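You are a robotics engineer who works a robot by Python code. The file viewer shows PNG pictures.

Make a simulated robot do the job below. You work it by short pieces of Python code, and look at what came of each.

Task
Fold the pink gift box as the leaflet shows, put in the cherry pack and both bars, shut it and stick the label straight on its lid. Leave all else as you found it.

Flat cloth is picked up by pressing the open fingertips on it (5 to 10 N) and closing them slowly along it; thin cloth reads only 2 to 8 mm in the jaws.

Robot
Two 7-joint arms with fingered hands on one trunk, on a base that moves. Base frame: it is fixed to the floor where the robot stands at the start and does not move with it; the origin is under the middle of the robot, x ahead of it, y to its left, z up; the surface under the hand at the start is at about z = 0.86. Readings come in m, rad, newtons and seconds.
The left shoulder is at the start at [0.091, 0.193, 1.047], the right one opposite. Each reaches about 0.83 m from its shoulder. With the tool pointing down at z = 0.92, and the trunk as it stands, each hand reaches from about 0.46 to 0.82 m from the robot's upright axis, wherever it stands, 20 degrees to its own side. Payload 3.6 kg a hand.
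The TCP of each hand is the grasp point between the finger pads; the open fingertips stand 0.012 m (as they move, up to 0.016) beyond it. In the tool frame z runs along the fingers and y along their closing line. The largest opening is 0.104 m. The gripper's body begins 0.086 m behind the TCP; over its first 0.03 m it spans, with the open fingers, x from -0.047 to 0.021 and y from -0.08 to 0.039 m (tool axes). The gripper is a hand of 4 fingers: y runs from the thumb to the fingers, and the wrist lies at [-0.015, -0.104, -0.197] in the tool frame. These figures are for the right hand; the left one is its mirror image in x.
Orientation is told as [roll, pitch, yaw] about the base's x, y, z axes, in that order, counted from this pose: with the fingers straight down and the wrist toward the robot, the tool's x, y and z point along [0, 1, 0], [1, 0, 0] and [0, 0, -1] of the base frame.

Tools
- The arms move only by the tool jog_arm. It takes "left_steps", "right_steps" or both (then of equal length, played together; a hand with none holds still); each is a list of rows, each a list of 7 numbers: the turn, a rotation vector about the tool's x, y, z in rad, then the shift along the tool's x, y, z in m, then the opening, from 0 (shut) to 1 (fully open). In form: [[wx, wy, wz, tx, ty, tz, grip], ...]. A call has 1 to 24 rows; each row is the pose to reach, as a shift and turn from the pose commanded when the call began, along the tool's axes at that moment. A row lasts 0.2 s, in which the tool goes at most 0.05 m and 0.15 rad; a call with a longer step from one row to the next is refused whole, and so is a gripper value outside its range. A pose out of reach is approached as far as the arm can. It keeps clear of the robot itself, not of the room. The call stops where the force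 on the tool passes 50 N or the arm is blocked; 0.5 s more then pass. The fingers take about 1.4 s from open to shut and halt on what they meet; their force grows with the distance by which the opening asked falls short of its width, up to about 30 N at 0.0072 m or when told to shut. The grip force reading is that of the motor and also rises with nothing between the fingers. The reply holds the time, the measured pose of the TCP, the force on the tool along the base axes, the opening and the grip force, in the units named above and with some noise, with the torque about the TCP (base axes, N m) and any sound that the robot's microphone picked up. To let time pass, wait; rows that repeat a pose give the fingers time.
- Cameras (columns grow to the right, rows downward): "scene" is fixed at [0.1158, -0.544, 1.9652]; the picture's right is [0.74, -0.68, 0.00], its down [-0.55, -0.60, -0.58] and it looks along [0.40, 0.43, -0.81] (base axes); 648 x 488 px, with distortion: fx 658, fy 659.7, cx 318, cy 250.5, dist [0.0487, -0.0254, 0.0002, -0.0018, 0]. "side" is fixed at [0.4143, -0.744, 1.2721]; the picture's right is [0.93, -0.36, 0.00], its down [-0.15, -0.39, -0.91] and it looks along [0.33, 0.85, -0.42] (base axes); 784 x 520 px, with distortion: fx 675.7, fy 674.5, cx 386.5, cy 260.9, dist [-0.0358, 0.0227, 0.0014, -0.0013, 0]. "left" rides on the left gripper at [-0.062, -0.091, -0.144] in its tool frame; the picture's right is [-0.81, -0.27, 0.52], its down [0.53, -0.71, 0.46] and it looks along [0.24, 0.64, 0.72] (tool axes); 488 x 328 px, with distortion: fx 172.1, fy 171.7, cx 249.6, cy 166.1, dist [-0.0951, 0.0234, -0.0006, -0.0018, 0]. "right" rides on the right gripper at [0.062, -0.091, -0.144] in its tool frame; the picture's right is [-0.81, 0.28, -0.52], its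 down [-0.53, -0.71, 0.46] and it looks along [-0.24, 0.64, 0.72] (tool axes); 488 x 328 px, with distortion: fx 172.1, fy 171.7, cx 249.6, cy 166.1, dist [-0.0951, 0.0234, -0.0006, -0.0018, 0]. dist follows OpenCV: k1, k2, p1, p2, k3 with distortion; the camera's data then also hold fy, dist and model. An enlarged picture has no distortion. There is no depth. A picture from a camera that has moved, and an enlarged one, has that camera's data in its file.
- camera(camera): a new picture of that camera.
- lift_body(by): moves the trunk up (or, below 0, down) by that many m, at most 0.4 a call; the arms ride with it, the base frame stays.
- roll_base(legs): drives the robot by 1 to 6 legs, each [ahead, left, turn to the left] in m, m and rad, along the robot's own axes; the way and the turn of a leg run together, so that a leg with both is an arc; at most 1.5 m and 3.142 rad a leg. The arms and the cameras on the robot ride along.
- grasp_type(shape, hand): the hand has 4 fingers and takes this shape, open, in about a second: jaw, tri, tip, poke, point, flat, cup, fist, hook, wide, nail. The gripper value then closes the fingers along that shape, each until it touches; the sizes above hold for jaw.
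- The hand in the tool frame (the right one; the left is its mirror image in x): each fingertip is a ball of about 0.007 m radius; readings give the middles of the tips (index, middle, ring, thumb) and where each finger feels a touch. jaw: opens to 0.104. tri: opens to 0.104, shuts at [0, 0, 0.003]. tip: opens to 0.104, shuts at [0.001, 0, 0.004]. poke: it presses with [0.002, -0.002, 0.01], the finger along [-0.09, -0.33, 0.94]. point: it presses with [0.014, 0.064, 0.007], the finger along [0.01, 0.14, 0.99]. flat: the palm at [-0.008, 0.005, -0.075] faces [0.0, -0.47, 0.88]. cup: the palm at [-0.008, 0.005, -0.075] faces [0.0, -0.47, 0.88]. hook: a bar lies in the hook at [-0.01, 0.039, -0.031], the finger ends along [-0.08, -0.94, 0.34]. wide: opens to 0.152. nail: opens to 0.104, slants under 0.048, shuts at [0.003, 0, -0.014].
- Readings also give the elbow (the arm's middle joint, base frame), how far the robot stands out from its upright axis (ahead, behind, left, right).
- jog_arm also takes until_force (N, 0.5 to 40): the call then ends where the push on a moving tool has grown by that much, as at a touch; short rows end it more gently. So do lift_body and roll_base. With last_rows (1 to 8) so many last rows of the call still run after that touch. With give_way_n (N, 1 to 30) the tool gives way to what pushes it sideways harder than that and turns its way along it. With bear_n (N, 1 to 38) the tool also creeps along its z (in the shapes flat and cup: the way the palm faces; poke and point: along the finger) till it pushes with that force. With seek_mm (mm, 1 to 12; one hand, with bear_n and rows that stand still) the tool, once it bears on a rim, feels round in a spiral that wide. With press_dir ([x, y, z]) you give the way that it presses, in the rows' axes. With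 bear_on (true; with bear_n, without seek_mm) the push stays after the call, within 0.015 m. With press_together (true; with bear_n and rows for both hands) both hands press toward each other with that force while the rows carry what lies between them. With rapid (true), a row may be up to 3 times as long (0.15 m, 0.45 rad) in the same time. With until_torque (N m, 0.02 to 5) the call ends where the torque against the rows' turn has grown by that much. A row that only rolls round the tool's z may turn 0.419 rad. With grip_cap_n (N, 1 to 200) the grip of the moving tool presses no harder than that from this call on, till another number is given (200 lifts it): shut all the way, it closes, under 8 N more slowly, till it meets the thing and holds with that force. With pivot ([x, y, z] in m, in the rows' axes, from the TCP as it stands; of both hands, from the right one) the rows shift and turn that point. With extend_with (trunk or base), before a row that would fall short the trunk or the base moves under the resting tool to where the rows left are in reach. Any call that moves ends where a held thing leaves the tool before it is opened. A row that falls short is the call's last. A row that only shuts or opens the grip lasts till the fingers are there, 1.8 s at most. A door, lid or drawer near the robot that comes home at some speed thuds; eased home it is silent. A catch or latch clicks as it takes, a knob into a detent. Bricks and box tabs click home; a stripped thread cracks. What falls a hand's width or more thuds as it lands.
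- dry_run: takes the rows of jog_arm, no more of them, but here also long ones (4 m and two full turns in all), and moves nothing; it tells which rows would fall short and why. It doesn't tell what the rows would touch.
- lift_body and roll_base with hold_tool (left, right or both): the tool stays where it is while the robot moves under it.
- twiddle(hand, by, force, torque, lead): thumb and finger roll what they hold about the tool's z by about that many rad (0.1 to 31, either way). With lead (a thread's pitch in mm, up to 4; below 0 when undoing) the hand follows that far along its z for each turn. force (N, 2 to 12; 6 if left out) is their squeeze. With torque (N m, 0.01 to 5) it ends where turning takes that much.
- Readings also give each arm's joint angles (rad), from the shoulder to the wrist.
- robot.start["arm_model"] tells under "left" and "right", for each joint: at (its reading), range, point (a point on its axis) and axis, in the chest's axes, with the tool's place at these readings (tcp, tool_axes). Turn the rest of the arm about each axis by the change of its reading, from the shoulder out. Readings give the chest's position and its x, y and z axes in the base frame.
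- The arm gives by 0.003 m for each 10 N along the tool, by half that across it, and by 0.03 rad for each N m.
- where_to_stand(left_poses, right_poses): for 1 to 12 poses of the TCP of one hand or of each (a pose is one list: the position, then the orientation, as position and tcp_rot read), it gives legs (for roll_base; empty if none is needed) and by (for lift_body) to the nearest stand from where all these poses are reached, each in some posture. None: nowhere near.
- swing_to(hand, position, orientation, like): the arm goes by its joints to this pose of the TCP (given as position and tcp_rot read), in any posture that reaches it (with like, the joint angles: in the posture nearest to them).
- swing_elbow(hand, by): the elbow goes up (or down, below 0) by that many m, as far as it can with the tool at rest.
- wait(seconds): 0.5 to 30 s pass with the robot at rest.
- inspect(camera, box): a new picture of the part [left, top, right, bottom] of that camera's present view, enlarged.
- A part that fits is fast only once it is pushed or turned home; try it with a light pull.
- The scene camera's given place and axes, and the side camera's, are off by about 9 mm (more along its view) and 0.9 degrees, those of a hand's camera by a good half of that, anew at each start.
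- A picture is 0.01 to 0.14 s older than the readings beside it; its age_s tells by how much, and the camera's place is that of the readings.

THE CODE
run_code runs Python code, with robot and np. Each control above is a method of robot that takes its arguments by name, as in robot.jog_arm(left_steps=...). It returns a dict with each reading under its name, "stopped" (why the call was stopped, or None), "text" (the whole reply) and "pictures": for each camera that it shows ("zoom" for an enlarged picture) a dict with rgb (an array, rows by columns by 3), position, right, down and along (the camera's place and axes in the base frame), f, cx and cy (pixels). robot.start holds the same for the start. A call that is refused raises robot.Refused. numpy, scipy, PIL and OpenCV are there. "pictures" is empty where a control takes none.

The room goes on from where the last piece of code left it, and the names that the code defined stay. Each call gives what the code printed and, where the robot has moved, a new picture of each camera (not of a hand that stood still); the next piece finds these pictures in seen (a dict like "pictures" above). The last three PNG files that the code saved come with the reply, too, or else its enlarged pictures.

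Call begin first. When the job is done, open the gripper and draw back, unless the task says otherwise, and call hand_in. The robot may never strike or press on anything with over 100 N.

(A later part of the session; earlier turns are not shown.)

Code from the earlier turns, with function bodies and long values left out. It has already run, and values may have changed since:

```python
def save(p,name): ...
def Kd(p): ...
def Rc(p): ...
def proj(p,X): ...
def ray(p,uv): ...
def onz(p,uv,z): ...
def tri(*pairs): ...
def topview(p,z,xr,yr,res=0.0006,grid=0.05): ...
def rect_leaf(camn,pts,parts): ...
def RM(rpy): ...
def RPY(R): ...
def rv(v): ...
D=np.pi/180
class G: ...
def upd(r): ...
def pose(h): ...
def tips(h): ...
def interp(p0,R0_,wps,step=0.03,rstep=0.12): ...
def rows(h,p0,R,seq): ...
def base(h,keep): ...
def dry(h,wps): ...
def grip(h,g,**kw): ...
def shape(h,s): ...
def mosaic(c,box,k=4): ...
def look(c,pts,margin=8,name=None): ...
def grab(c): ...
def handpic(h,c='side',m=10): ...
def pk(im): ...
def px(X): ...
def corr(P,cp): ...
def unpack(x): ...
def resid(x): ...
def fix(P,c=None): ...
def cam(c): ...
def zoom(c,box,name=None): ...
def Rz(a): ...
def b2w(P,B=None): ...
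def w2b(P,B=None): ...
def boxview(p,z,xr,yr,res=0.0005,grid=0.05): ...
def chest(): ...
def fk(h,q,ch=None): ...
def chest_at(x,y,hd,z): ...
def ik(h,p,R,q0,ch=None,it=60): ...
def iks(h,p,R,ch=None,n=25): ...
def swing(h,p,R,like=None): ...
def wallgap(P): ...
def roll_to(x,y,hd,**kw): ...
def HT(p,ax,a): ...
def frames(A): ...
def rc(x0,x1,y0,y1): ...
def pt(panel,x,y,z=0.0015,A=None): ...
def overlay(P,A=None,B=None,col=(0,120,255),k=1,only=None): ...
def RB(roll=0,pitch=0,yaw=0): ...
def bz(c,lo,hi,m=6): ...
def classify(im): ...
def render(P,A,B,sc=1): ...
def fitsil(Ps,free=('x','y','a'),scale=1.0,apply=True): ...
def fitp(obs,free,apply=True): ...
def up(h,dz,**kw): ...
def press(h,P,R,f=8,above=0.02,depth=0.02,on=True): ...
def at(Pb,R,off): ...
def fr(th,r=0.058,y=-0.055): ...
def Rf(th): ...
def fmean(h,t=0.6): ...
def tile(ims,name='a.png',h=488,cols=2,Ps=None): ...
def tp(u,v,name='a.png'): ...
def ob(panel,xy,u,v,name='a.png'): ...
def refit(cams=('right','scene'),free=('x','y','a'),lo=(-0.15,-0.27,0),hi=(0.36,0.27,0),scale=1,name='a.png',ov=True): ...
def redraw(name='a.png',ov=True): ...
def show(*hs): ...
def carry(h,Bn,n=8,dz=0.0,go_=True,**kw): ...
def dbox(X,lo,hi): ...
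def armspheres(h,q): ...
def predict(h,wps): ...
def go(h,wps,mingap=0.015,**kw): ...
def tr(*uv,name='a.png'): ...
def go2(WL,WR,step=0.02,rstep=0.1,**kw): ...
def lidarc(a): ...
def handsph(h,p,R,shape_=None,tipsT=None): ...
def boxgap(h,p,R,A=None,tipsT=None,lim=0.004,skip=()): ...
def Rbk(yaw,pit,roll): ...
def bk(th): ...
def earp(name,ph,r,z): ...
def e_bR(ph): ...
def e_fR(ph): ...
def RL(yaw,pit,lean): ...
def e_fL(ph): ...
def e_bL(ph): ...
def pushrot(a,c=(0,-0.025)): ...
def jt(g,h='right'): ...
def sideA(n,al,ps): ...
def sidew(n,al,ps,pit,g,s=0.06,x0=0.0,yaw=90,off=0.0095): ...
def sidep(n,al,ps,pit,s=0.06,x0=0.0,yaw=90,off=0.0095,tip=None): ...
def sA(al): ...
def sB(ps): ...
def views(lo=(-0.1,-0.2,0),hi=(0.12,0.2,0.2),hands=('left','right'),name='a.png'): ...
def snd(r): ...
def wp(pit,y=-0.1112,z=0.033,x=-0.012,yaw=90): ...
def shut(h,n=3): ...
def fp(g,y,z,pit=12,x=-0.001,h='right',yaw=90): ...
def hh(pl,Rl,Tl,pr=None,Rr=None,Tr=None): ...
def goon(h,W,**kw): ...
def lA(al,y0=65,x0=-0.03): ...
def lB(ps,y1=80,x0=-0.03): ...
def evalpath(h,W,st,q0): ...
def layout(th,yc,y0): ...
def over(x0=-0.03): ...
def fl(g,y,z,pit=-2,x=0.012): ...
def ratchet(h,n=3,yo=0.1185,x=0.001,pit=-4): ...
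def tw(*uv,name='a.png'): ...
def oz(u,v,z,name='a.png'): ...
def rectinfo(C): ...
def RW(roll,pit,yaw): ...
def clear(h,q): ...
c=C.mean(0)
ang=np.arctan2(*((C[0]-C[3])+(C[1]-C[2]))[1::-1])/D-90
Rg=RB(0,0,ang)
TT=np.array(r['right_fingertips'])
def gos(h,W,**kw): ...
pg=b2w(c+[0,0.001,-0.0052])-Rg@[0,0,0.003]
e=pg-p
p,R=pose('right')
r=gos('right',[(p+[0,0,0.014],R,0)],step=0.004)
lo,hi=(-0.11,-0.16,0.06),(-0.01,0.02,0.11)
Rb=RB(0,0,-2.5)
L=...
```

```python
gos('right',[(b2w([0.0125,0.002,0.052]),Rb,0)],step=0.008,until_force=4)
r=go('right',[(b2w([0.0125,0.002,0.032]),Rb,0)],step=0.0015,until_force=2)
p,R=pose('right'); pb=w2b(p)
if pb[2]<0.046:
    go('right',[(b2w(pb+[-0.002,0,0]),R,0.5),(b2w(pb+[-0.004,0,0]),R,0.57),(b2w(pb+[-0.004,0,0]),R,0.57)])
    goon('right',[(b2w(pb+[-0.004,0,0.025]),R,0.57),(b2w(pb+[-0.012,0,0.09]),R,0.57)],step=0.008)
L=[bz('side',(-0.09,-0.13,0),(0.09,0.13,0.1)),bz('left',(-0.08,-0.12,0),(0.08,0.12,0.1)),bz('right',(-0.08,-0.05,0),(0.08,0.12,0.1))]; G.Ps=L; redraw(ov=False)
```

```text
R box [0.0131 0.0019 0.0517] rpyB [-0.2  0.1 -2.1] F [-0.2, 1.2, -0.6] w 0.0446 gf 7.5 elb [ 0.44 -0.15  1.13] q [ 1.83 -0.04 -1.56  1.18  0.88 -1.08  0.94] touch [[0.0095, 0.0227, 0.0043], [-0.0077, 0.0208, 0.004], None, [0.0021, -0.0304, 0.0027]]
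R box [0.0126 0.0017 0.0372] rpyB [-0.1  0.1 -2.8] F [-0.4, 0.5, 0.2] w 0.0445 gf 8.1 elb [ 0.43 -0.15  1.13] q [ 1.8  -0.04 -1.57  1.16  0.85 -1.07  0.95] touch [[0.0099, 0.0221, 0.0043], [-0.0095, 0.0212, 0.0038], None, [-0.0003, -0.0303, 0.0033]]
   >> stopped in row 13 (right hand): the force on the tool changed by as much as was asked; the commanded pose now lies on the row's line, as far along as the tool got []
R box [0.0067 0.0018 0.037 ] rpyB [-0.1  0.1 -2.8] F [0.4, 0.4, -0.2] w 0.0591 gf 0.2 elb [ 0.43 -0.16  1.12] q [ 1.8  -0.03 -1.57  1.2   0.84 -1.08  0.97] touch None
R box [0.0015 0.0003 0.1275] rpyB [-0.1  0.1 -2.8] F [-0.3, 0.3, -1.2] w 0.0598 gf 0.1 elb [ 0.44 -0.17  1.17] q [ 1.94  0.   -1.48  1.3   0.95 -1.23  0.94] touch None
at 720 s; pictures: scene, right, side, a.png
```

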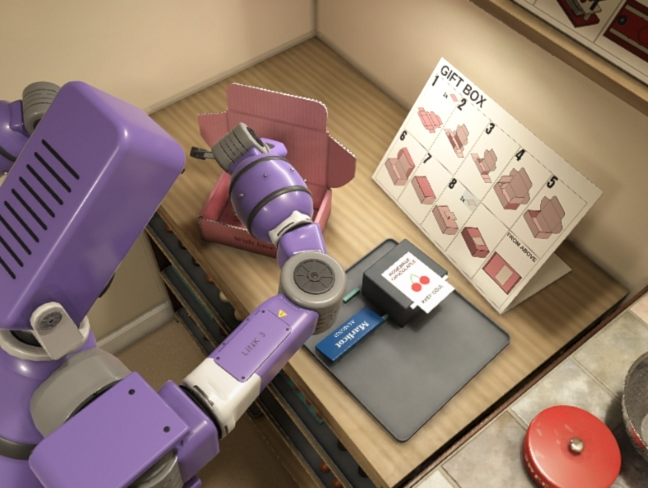

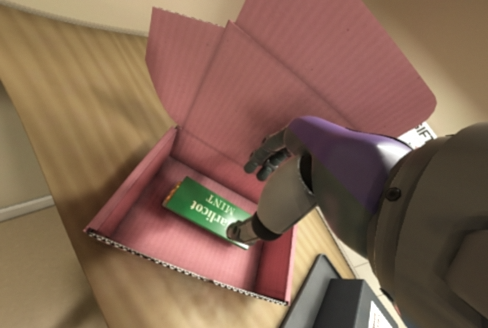

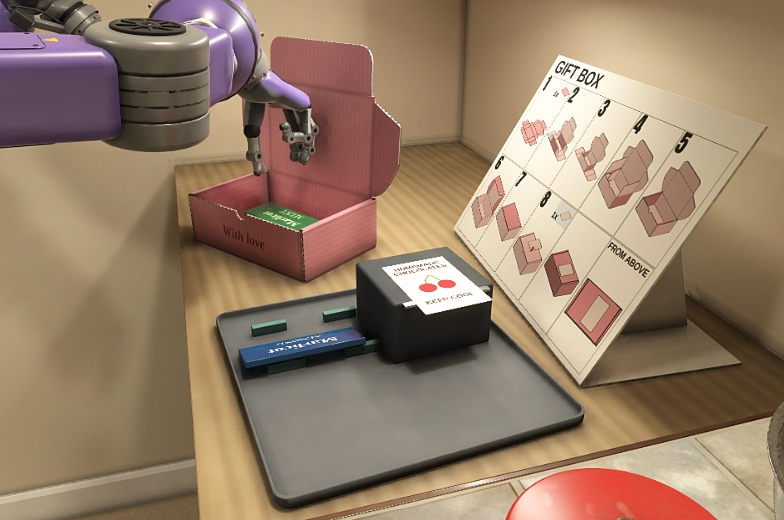

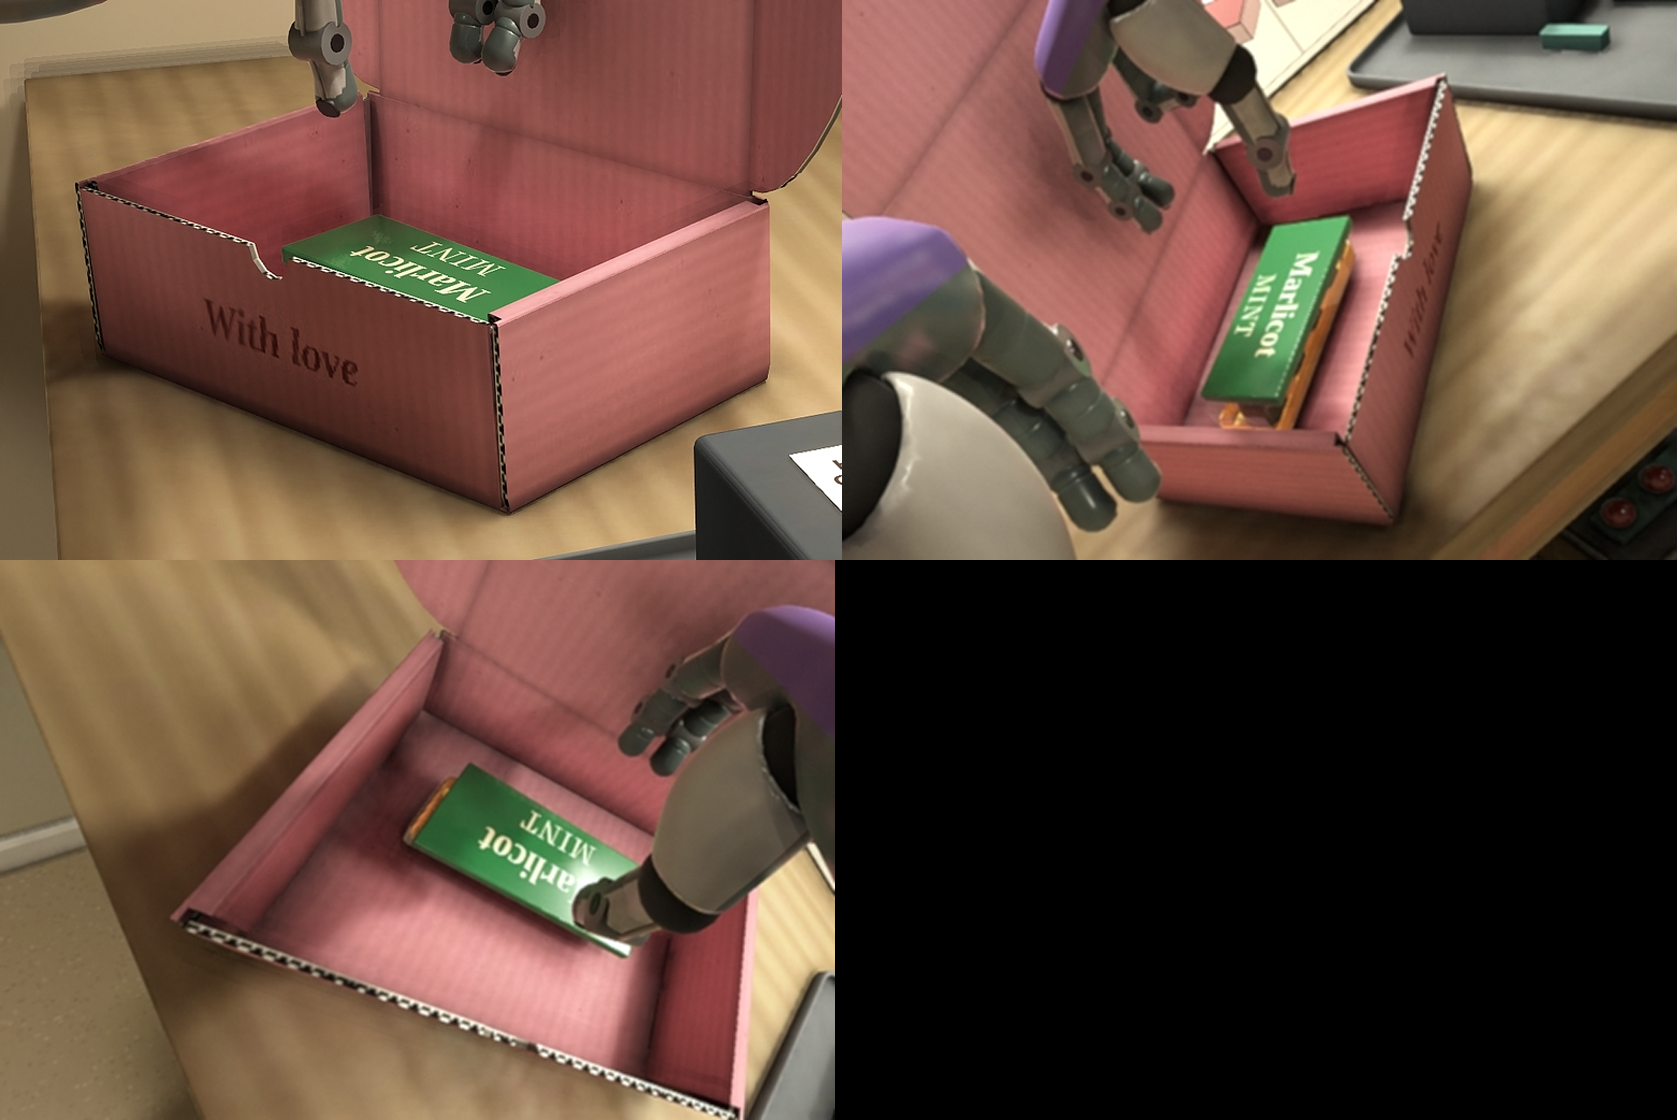

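```python
Rg=RW(0,8,90)
go('right',[(np.array([0.56,0.0,1.0]),RW(0,0,45),0.58),(np.array([0.555,-0.12,0.98]),RW(0,5,80),0.58),(np.array([0.557,-0.139,0.915]),Rg,0.58)],step=0.03)
Tb=[[0.48,-0.19,0.86],[0.64,-0.19,0.86],[0.48,-0.09,0.91],[0.64,-0.09,0.91]]
gos('right',[(np.array([0.557,-0.139,0.897]),Rg,0.58)],step=0.006,until_force=3,quiet=True)
r=go('right',[(np.array([0.557,-0.139,0.876]),Rg,0.58)],step=0.002,until_force=2.5); p,R=pose('right'); print(p, p+np.array(r['right_fingertips'])@R.T)
L=[look('side',Tb),look('right',Tb),look('left',Tb),look('scene',Tb)]; tile(L,Ps=L)
```

```text
R box [-0.2049 -0.2344  0.0531] rpyB [ 0.   7.8 59.3] F [0.0, -0.6, 0.2] w 0.06 gf 0.1 elb [ 0.36 -0.42  1.14] q [ 1.74  0.85 -1.4   1.67  1.73 -1.17 -0.77] touch None
R box [-0.2056 -0.237   0.0202] rpyB [ 0.1  7.8 59.1] F [0.9, -0.3, 0.3] w 0.0608 gf 0.0 elb [ 0.37 -0.42  1.12] q [ 1.7   0.84 -1.44  1.64  1.72 -1.1  -0.81] touch [[0.0124, 0.0399, 0.0116], None, None, None]
   >> stopped in row 12 (right hand): the force on the tool changed by as much as was asked; the commanded pose now lies on the row's line, as far along as the tool got []
[ 0.5581 -0.1395  0.8807] [[ 0.5498 -0.103   0.8724]
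 [ 0.5662 -0.1035  0.8721]
 [ 0.583  -0.1388  0.9365]
 [ 0.5582 -0.1774  0.8826]]
at 728 s; pictures: scene, right, side, a.png
```

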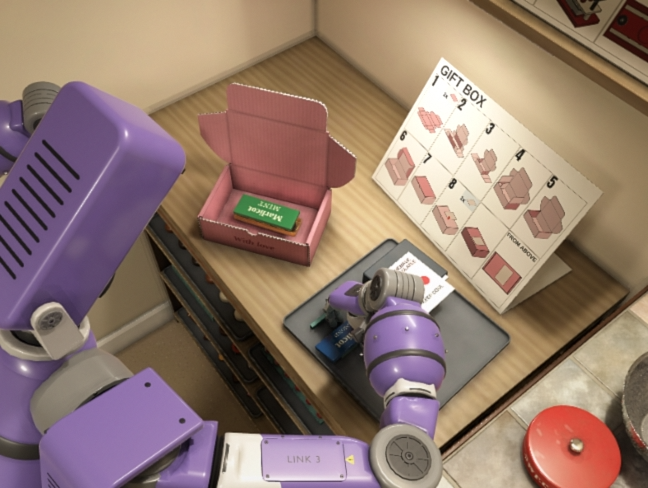

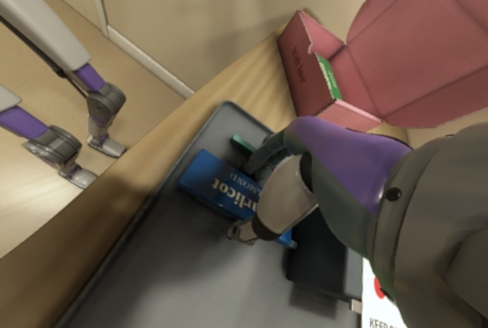

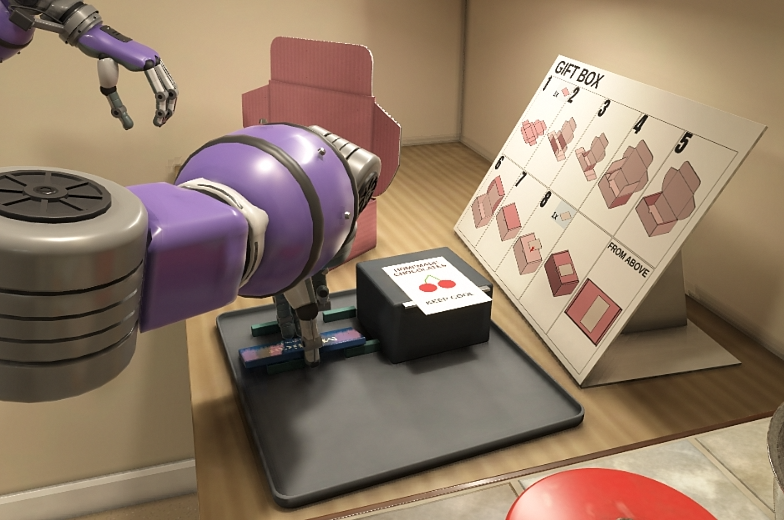

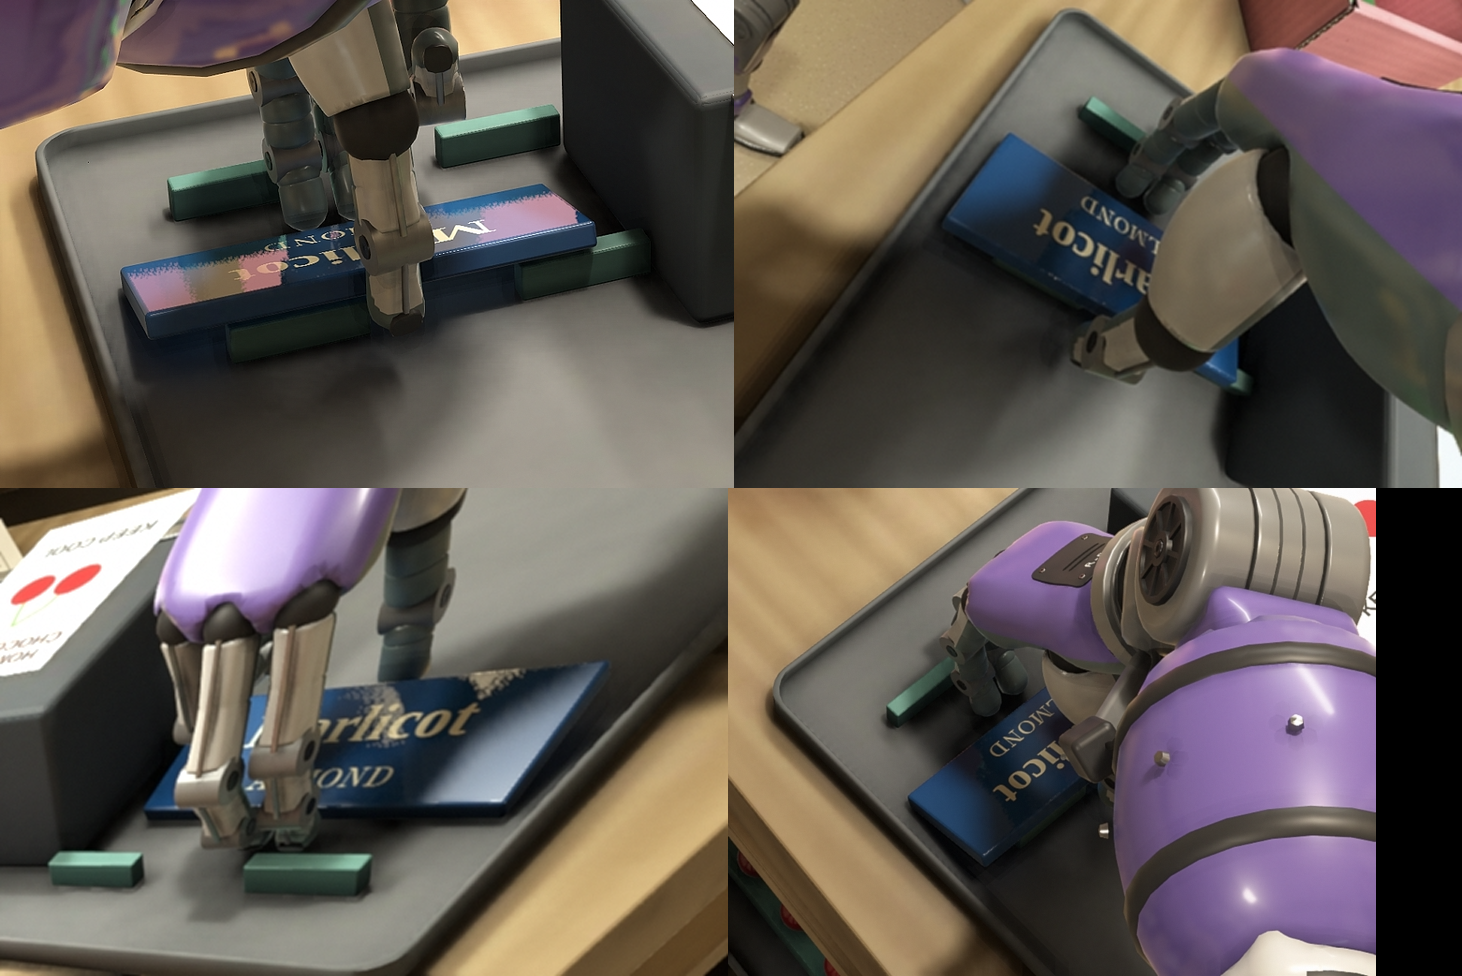

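```python
print('ribs near',[np.round(oz(u,v,0.864),4) for u,v in ((229,362),(523,298),(648,272))],'far',[np.round(oz(u,v,0.864),4) for u,v in ((172,221),(439,167),(559,146))])
p,R=pose('right')
r=go('right',[(p,R,0.58)]*1+[(p,R,0)]*4,grip_cap_n=6,bear_n=2); print(r['right_fingertips'])
p,R=pose('right')
r=gos('right',[(p+[0,0,0.004],R,0),(p+[0,-0.002,0.011],RW(0,0,90),0)],step=0.003,rstep=0.04); print(r['right_fingertips'],pose('right')[0])
L=[look('side',Tb),look('right',Tb),look('left',Tb)]; tile(L,Ps=L)
```

```text
ribs near [array([ 0.5132, -0.161 ,  0.864 ]), array([ 0.6003, -0.1605,  0.864 ]), array([ 0.6392, -0.1609,  0.864 ])] far [array([ 0.5129, -0.0814,  0.864 ]), array([ 0.5987, -0.0802,  0.864 ]), array([ 0.6387, -0.0816,  0.864 ])]
R box [-0.2049 -0.2359  0.0202] rpyB [ 0.1  7.8 59. ] F [0.2, 0.2, 3.0] w 0.0474 gf 5.9 elb [ 0.37 -0.42  1.12] q [ 1.7   0.84 -1.44  1.63  1.71 -1.1  -0.81] touch [[0.0091, 0.0282, 0.0085], [-0.0081, 0.0251, 0.0051], None, [0.0003, -0.0269, 0.0042]]
[[0.0089, 0.0304, 0.0037], [-0.0084, 0.0309, 0.0041], [-0.0254, -0.0057, -0.0641], [-0.0002, -0.0321, 0.003]]
R box [-0.2063 -0.238   0.0308] rpyB [ 0.1  0.3 59.3] F [0.5, -0.6, 0.0] w 0.0473 gf 5.9 elb [ 0.35 -0.43  1.12] q [ 1.65  0.9  -1.36  1.63  1.84 -1.07 -0.93] touch [[0.0093, 0.0254, 0.0062], [-0.0085, 0.0261, 0.0057], None, [0.0002, -0.0272, 0.0043]]
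[[0.0089, 0.0304, 0.0037], [-0.0084, 0.0309, 0.0041], [-0.0244, -0.0046, -0.0663], [-0.0002, -0.0321, 0.003]] [ 0.558  -0.1408  0.8913]
at 731 s; pictures: scene, right, side, a.png
```

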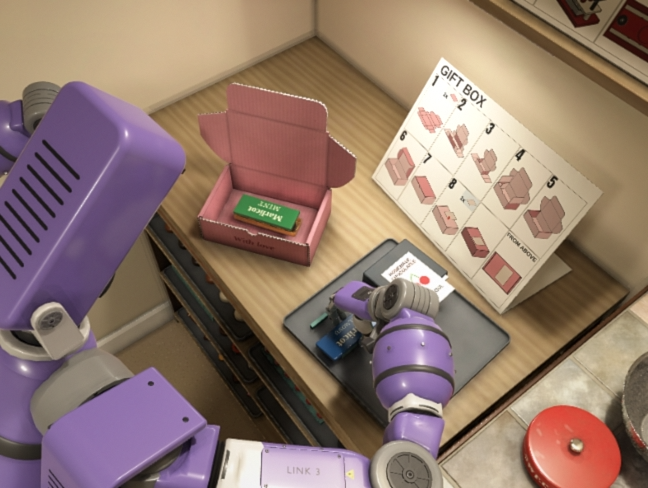

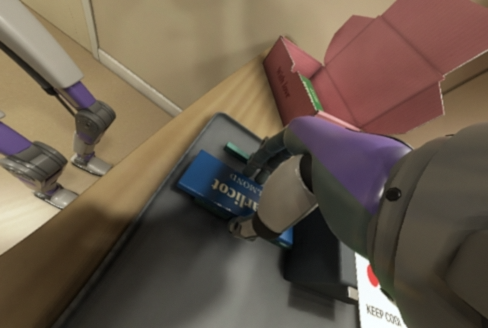

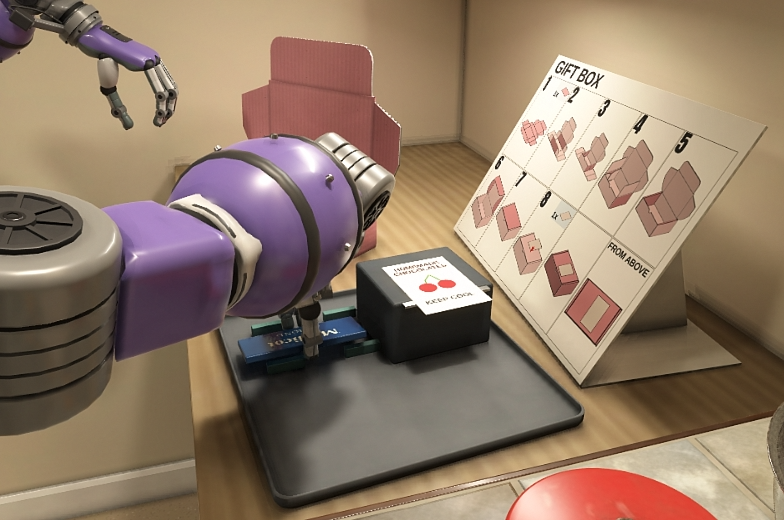

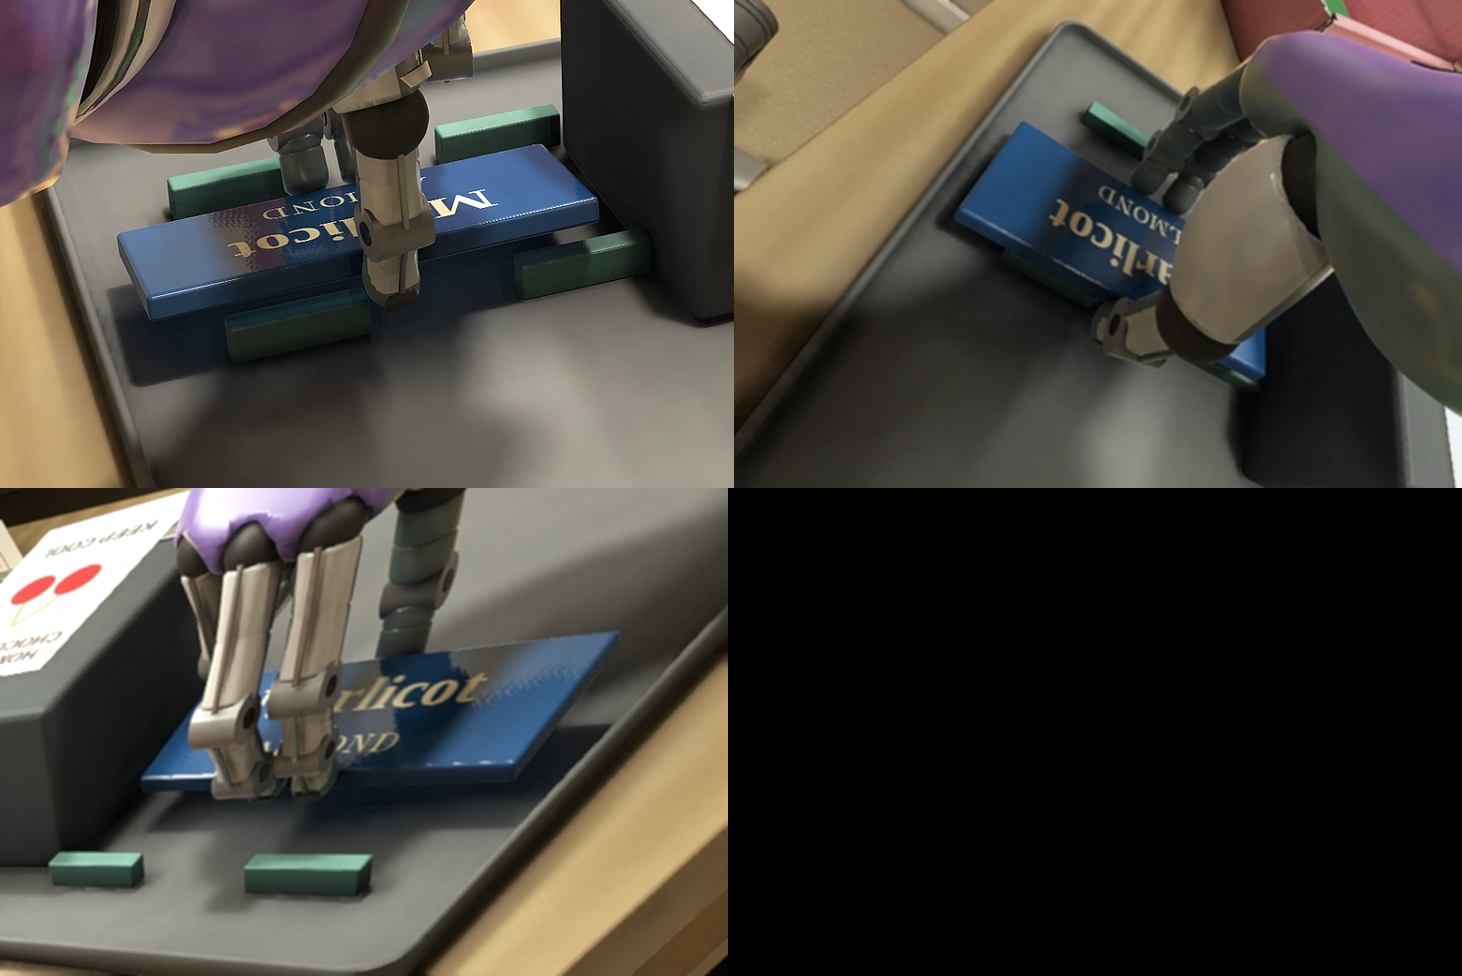

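```python
gos('right',[(np.array([0.55,-0.137,0.897]),RW(0,-3,85),0),(np.array([0.540,-0.125,0.897]),RW(0,-5,45),0),(np.array([0.534,-0.118,0.897]),RW(0,-5,0),0)],step=0.01,rstep=0.1)
r=go('right',[(np.array([0.534,-0.118,0.879]),RW(0,-3,0),0)],step=0.002,until_force=2.5)
p,R=pose('right'); print(p)
go('right',[(p,R,0.52),(p,R,0.62),(p,R,0.62)])
L=[look('side',Tb),look('right',Tb),look('left',Tb)]; tile(L,Ps=L)
```

```text
R box [-0.2118 -0.2264  0.0357] rpyB [-0.2 -4.  38.9] F [-0.2, -0.2, -0.4] w 0.0289 gf 0.1 elb [ 0.32 -0.46  1.12] q [ 1.6   1.03 -1.38  1.87  1.59 -0.8  -0.44] touch None
   >> stopped in row 7 (right hand): the held thing left the tool; the commanded pose is now the measured one []
Traceback (most recent call last):
  File "code150", line 1, in <module>
    gos('right',[(np.array([0.55,-0.137,0.897]),RW(0,-3,85),0),(np.array([0.540,-0.125,0.897]),RW(0,-5,45),0),(np.array([0.534,-0.118,0.897]),RW(0,-5,0),0)],step=0.01,rstep=0.1)
    ~~~^^^^^^^^^^^^^^^^^^^^^^^^^^^^^^^^^^^^^^^^^^^^^^^^^^^^^^^^^^^^^^^^^^^^^^^^^^^^^^^^^^^^^^^^^^^^^^^^^^^^^^^^^^^^^^^^^^^^^^^^^^^^^^^^^^^^^^^^^^^^^^^^^^^^^^^^^^^^^^^^^^^^^^^^^^
  File "code145", line 3, in gos
    if r['stopped']: raise Exception('STOPPED '+r['stopped'])
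                     ^^^^^^^^^^^^^^^^^^^^^^^^^^^^^^^^^^^^^^^^
Exception: STOPPED stopped in row 7 (right hand): the held thing left the tool; the commanded pose is now the measured one
at 733 s; pictures: scene, right, side
```

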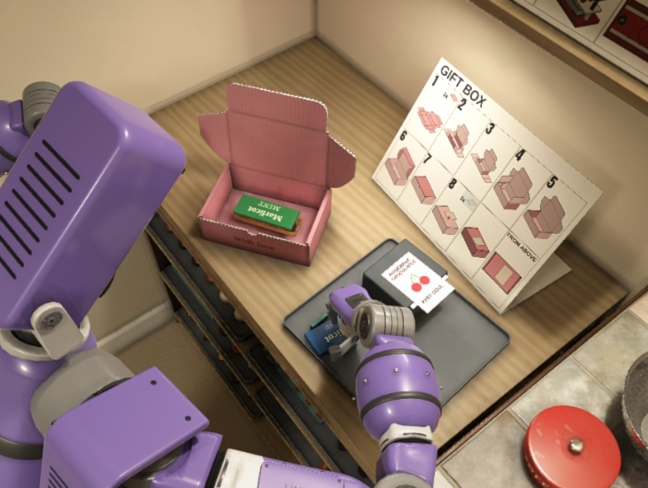

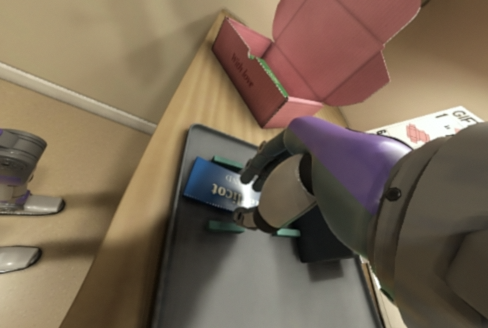

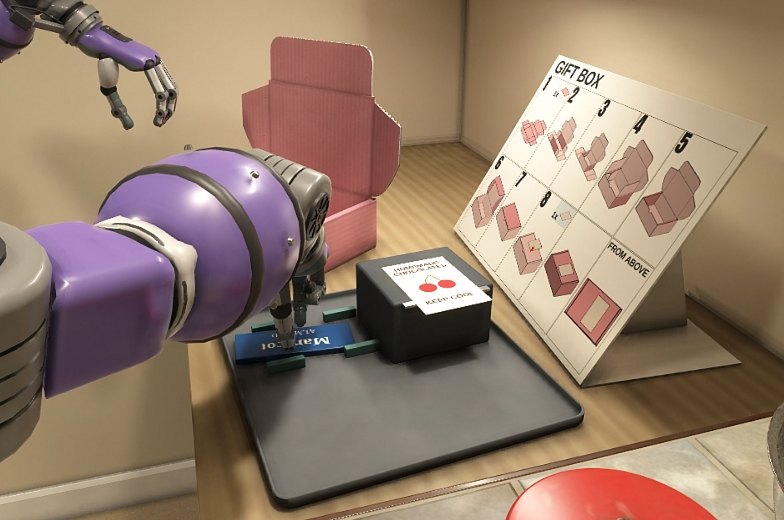

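```python
p,R=pose('right')
go('right',[(p+[0,0,0.04],R,0.3),(np.array([0.55,-0.2,0.97]),RW(0,0,20),0.6)],step=0.02,quiet=True,grip_cap_n=200)
L=[look('side',Tb),look('right',Tb),look('left',Tb)]
shape('right','nail'); upd(robot.wait(seconds=0.6))
Z=[]
for g in (0.62,0.54,0.46,0.38):
    r=upd(robot.jog_arm(right_steps=[[0,0,0,0,0,0,g]]*3)); G.grip['right']=g; print(g,r['right_grip_width'],r['right_fingertips'])
    p,R=pose('right'); Z.append(look('side',[p+R@v for v in ([0,-0.055,0.02],[0,0.06,0.02],[0,-0.055,-0.05],[0,0.06,-0.05])]))
tile(Z,'b.png',h=400); tile(L,Ps=L)
```

```text
0.62 0.0642 [[-0.0005, 0.0393, -0.0006], [-0.0089, -0.0045, -0.0466], [-0.0248, -0.0065, -0.0545], [0.0002, -0.0403, -0.0021]]
0.54 0.0554 [[-0.0003, 0.0347, -0.0083], [-0.0089, -0.0045, -0.0466], [-0.025, -0.0074, -0.056], [-0.0003, -0.0353, -0.0082]]
0.46 0.0486 [[0.0006, 0.0314, -0.0136], [-0.0089, -0.0045, -0.0466], [-0.0254, -0.0063, -0.0555], [0.0013, -0.0308, -0.0139]]
0.38 0.0401 [[0.0017, 0.027, -0.0136], [-0.0089, -0.0045, -0.0466], [-0.0254, -0.0063, -0.0555], [0.001, -0.0282, -0.0155]]
at 743 s; pictures: scene, right, side, b.png, a.png
```

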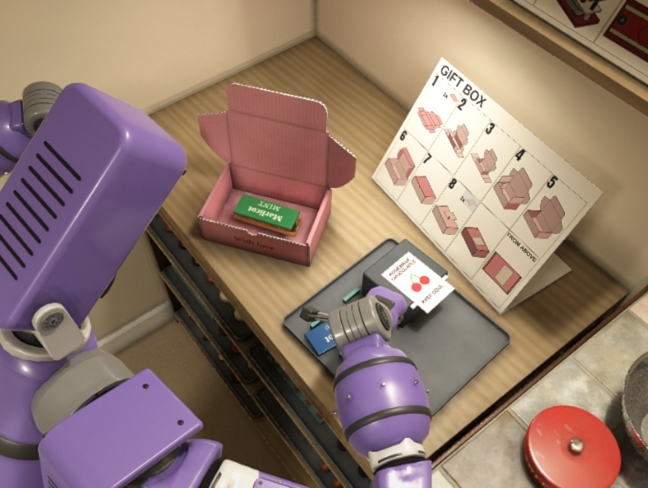

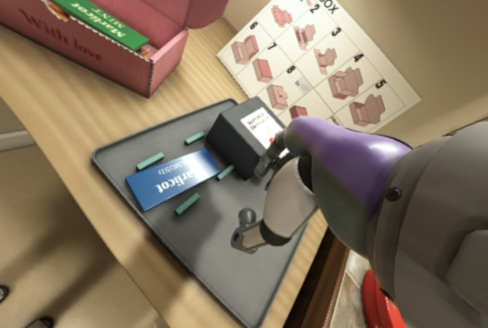

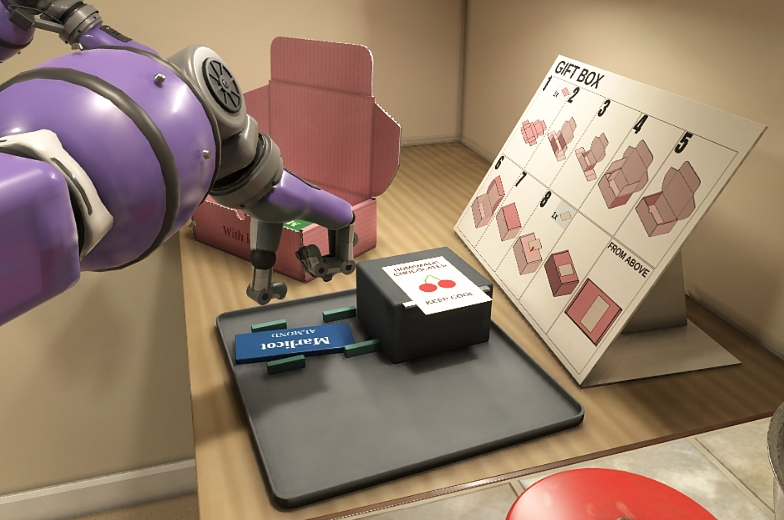

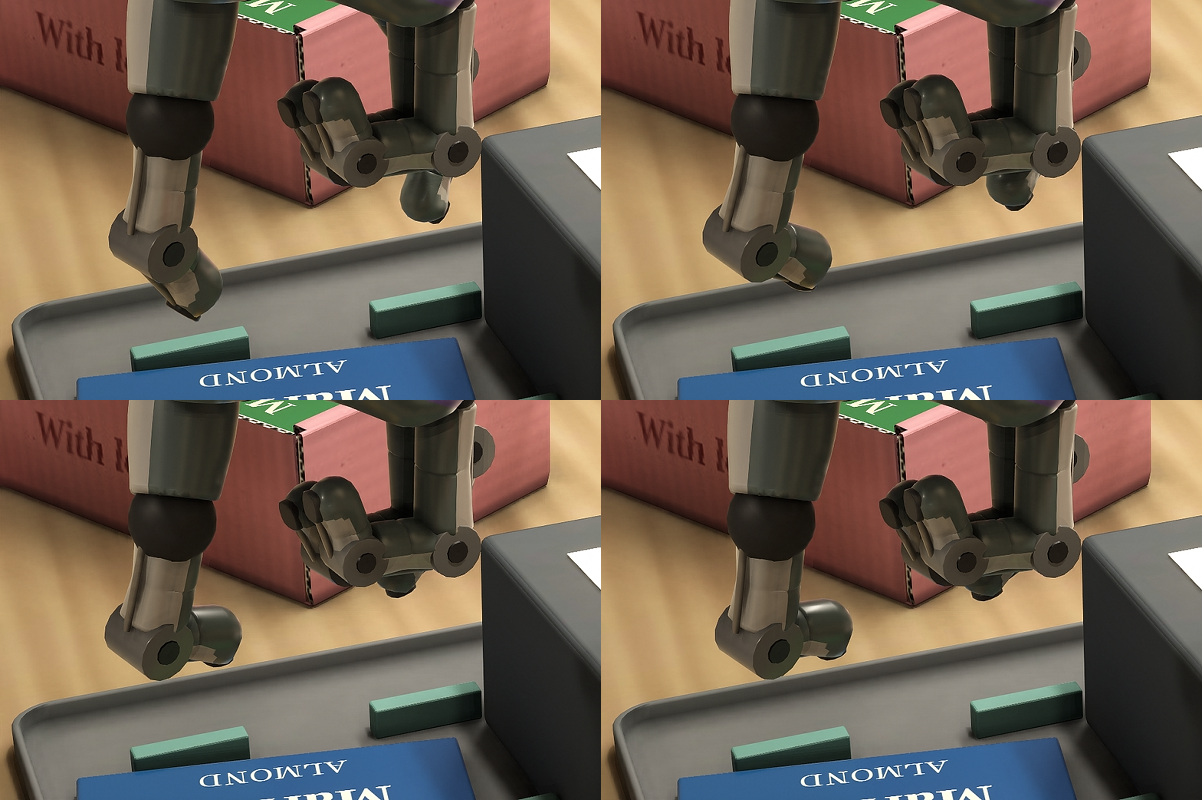

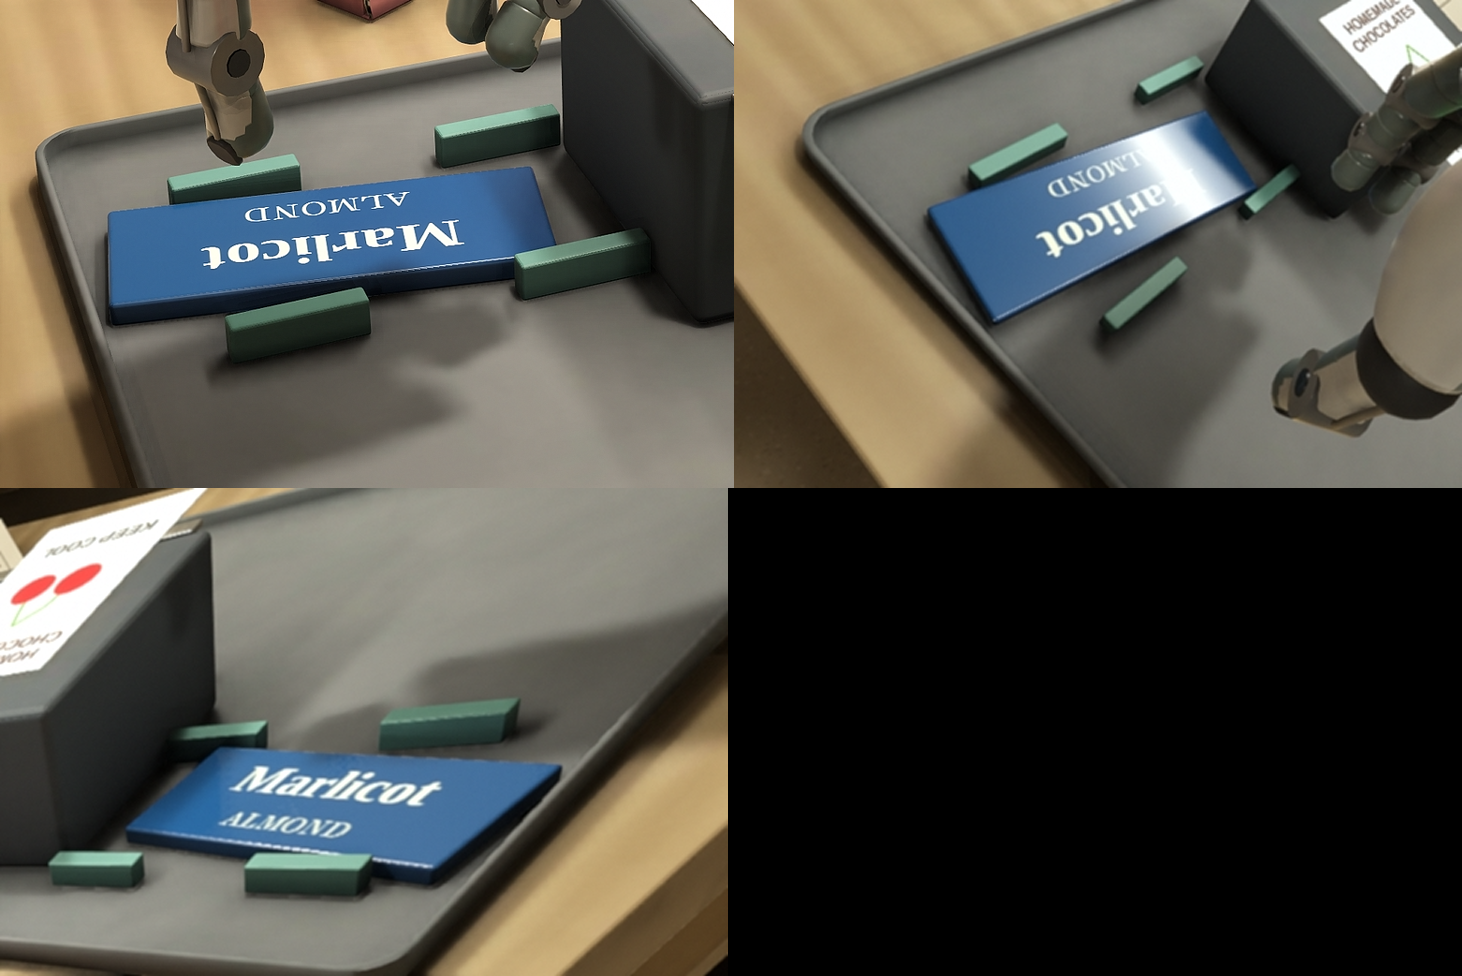

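```python
BB=rectinfo([tw((108,212),(927,208),(434,869)),tw((533,167),(1206,112),(127,829)),tw((556,243),(1256,187),(218,748)),tw((110,304),(994,318),(561,765))])
print('disp',oz(565,152,0.864),oz(701,323,0.864),'rim',oz(105,340,0.874),oz(60,220,0.874))
c=BB.mean(0); ang=np.arctan2(*((BB[1]-BB[0])+(BB[2]-BB[3]))[1::-1])/D; print(ang)
shape('right','tri'); grip('right',0.57)
Rg=RW(0,-1,90+ang); ax=np.array([np.cos(ang*D),np.sin(ang*D),0]); pg=c+ax*0.017
go('right',[(np.array([0.56,-0.14,0.96]),RW(0,0,60),0.57),(np.r_[pg[:2],0.90],Rg,0.57)],step=0.02)
r=go('right',[(np.r_[pg[:2],0.872],Rg,0.57)],step=0.002,until_force=2.5); p,R=pose('right'); print(p, p+np.array(r['right_fingertips'])@R.T)
L=[look('side',Tb),look('right',Tb),look('left',Tb),look('scene',Tb)]; tile(L,Ps=L)
```

```text
[[ 0.4935 -0.0834  0.8733]
 [ 0.621  -0.1055  0.8727]
 [ 0.6122 -0.1533  0.8749]
 [ 0.4855 -0.1328  0.8735]]
 centre [ 0.5531 -0.1187  0.8736] sides [0.1293 0.0488 0.1283 0.05  ] dirs [  -9.8 -100.4  170.8   80.8]
disp [ 0.6392 -0.0859  0.864 ] [ 0.644  -0.1913  0.864 ] rim [ 0.4809 -0.1524  0.874 ] [ 0.4793 -0.0848  0.874 ]
-9.52591555676894
R box [-0.1865 -0.2289  0.038 ] rpyB [-0.1 -0.9 49.5] F [0.1, -0.1, 0.2] w 0.0586 gf 0.0 elb [ 0.35 -0.42  1.12] q [ 1.64  0.89 -1.33  1.67  1.73 -0.99 -0.7 ] touch None
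R box [-0.1867 -0.2261  0.0142] rpyB [ 0.  -0.7 49.5] F [1.0, -0.1, 0.6] w 0.0587 gf 0.0 elb [ 0.35 -0.42  1.1 ] q [ 1.59  0.87 -1.34  1.65  1.7  -0.95 -0.72] touch [None, None, None, [0.0043, -0.0415, 0.0126]]
   >> stopped in row 14 (right hand): the force on the tool changed by as much as was asked; the commanded pose now lies on the row's line, as far along as the tool got []
[ 0.5687 -0.1205  0.8747] [[ 0.5671 -0.084   0.8721]
 [ 0.584  -0.0853  0.8715]
 [ 0.5926 -0.1317  0.9301]
 [ 0.5623 -0.158   0.8722]]
at 751 s; pictures: scene, right, side, a.png
```

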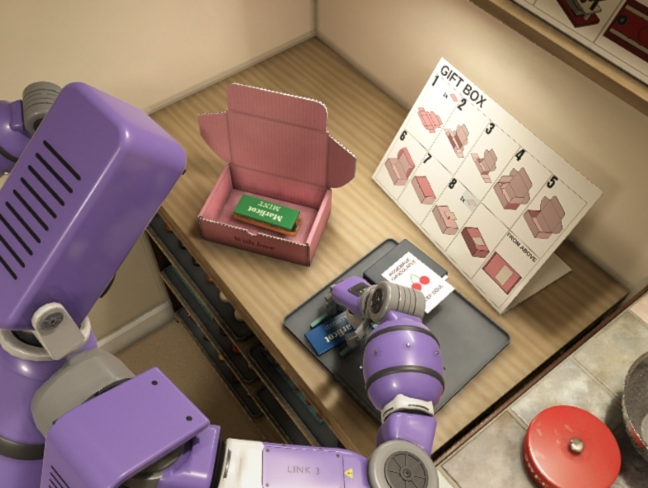

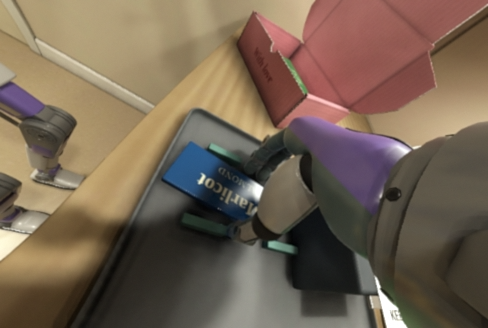

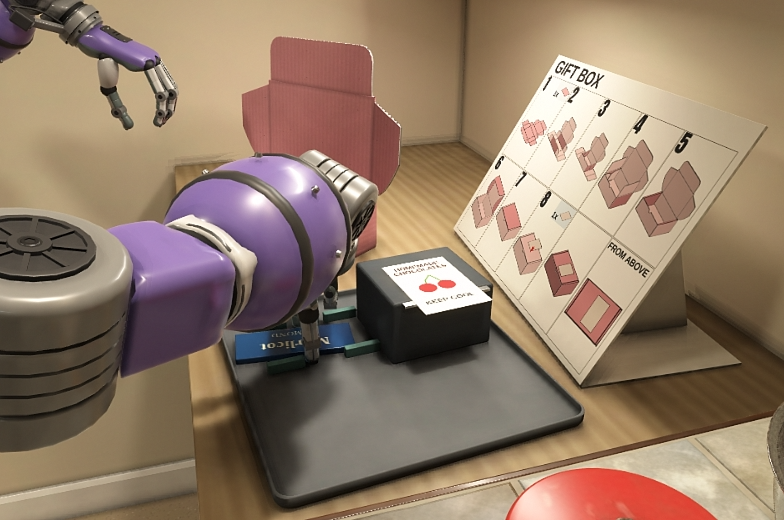

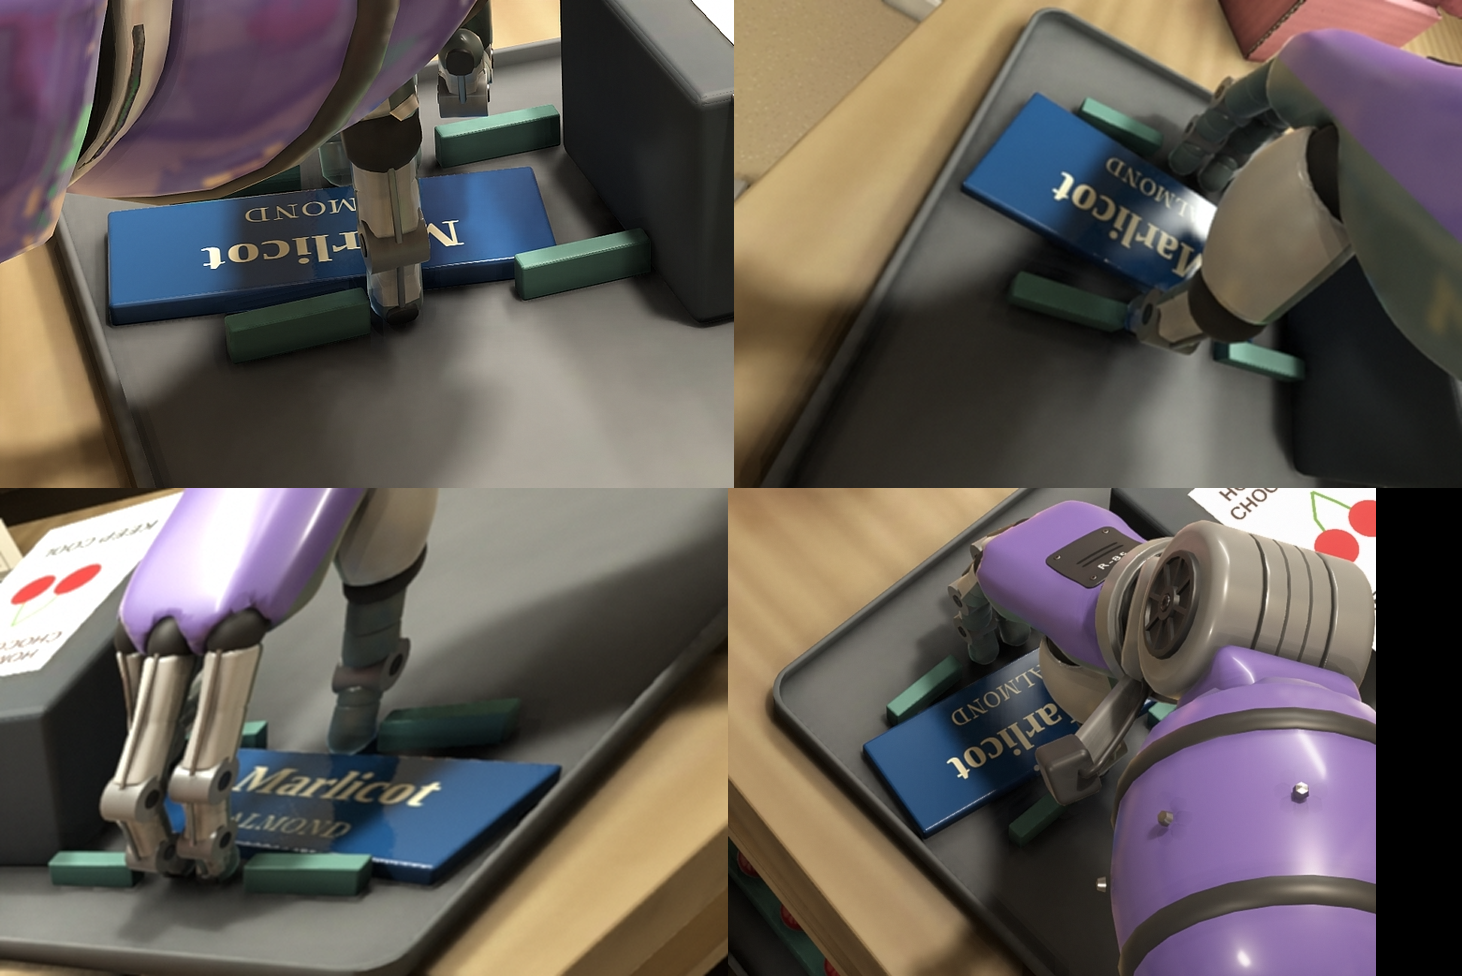

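```python
p,R=pose('right')
r=go('right',[(p+[0,0,0.0005],RW(0,0,80.5),0)]*4,grip_cap_n=4); print(r['right_fingertips'])
p,R=pose('right')
r=go('right',[(p+[0.0115,-0.0005,0.0005],RW(0,0,85),0)],step=0.002,rstep=0.02,until_force=5)
p,R=pose('right')
go('right',[(p,R,0.55)]*3,quiet=True)
go('right',[(p+[0,0,0.002],R,0.55),(p+[-0.014,0.001,0.002],R,0.55)],step=0.004,until_force=3)
L=[look('side',Tb),look('right',Tb),look('left',Tb),look('scene',Tb)]; tile(L,Ps=L); print(pose('right')[0])
```

```text
R box [-0.1861 -0.2259  0.0142] rpyB [ 0.2 -0.2 49.9] F [0.7, -0.2, 0.9] w 0.048 gf 4.4 elb [ 0.35 -0.42  1.1 ] q [ 1.6   0.86 -1.34  1.64  1.7  -0.96 -0.72] touch [[0.0082, 0.0253, 0.003], [-0.009, 0.0246, 0.0041], None, [-0.0001, -0.0269, 0.0039]]
[[0.0089, 0.03, 0.0038], [-0.0094, 0.0301, 0.0039], [-0.0248, -0.0071, -0.0588], [-0.0002, -0.0329, 0.0031]]
R box [-0.1763 -0.2322  0.0164] rpyB [ 0.1 -0.1 54.1] F [0.0, -0.6, 0.2] w 0.0475 gf 3.8 elb [ 0.36 -0.41  1.1 ] q [ 1.6   0.82 -1.32  1.55  1.76 -1.03 -0.85] touch [[0.0099, 0.0237, 0.005], [-0.0101, 0.0269, 0.0035], None, [0.0, -0.0284, 0.0053]]
R box [-0.1874 -0.2243  0.0189] rpyB [ 0.1 -0.1 54.2] F [-0.5, 1.1, 0.0] w 0.0596 gf 0.0 elb [ 0.36 -0.42  1.1 ] q [ 1.6   0.85 -1.32  1.63  1.74 -1.01 -0.8 ] touch None
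[ 0.5672 -0.1193  0.8794]
at 757 s; pictures: scene, right, side, a.png
```

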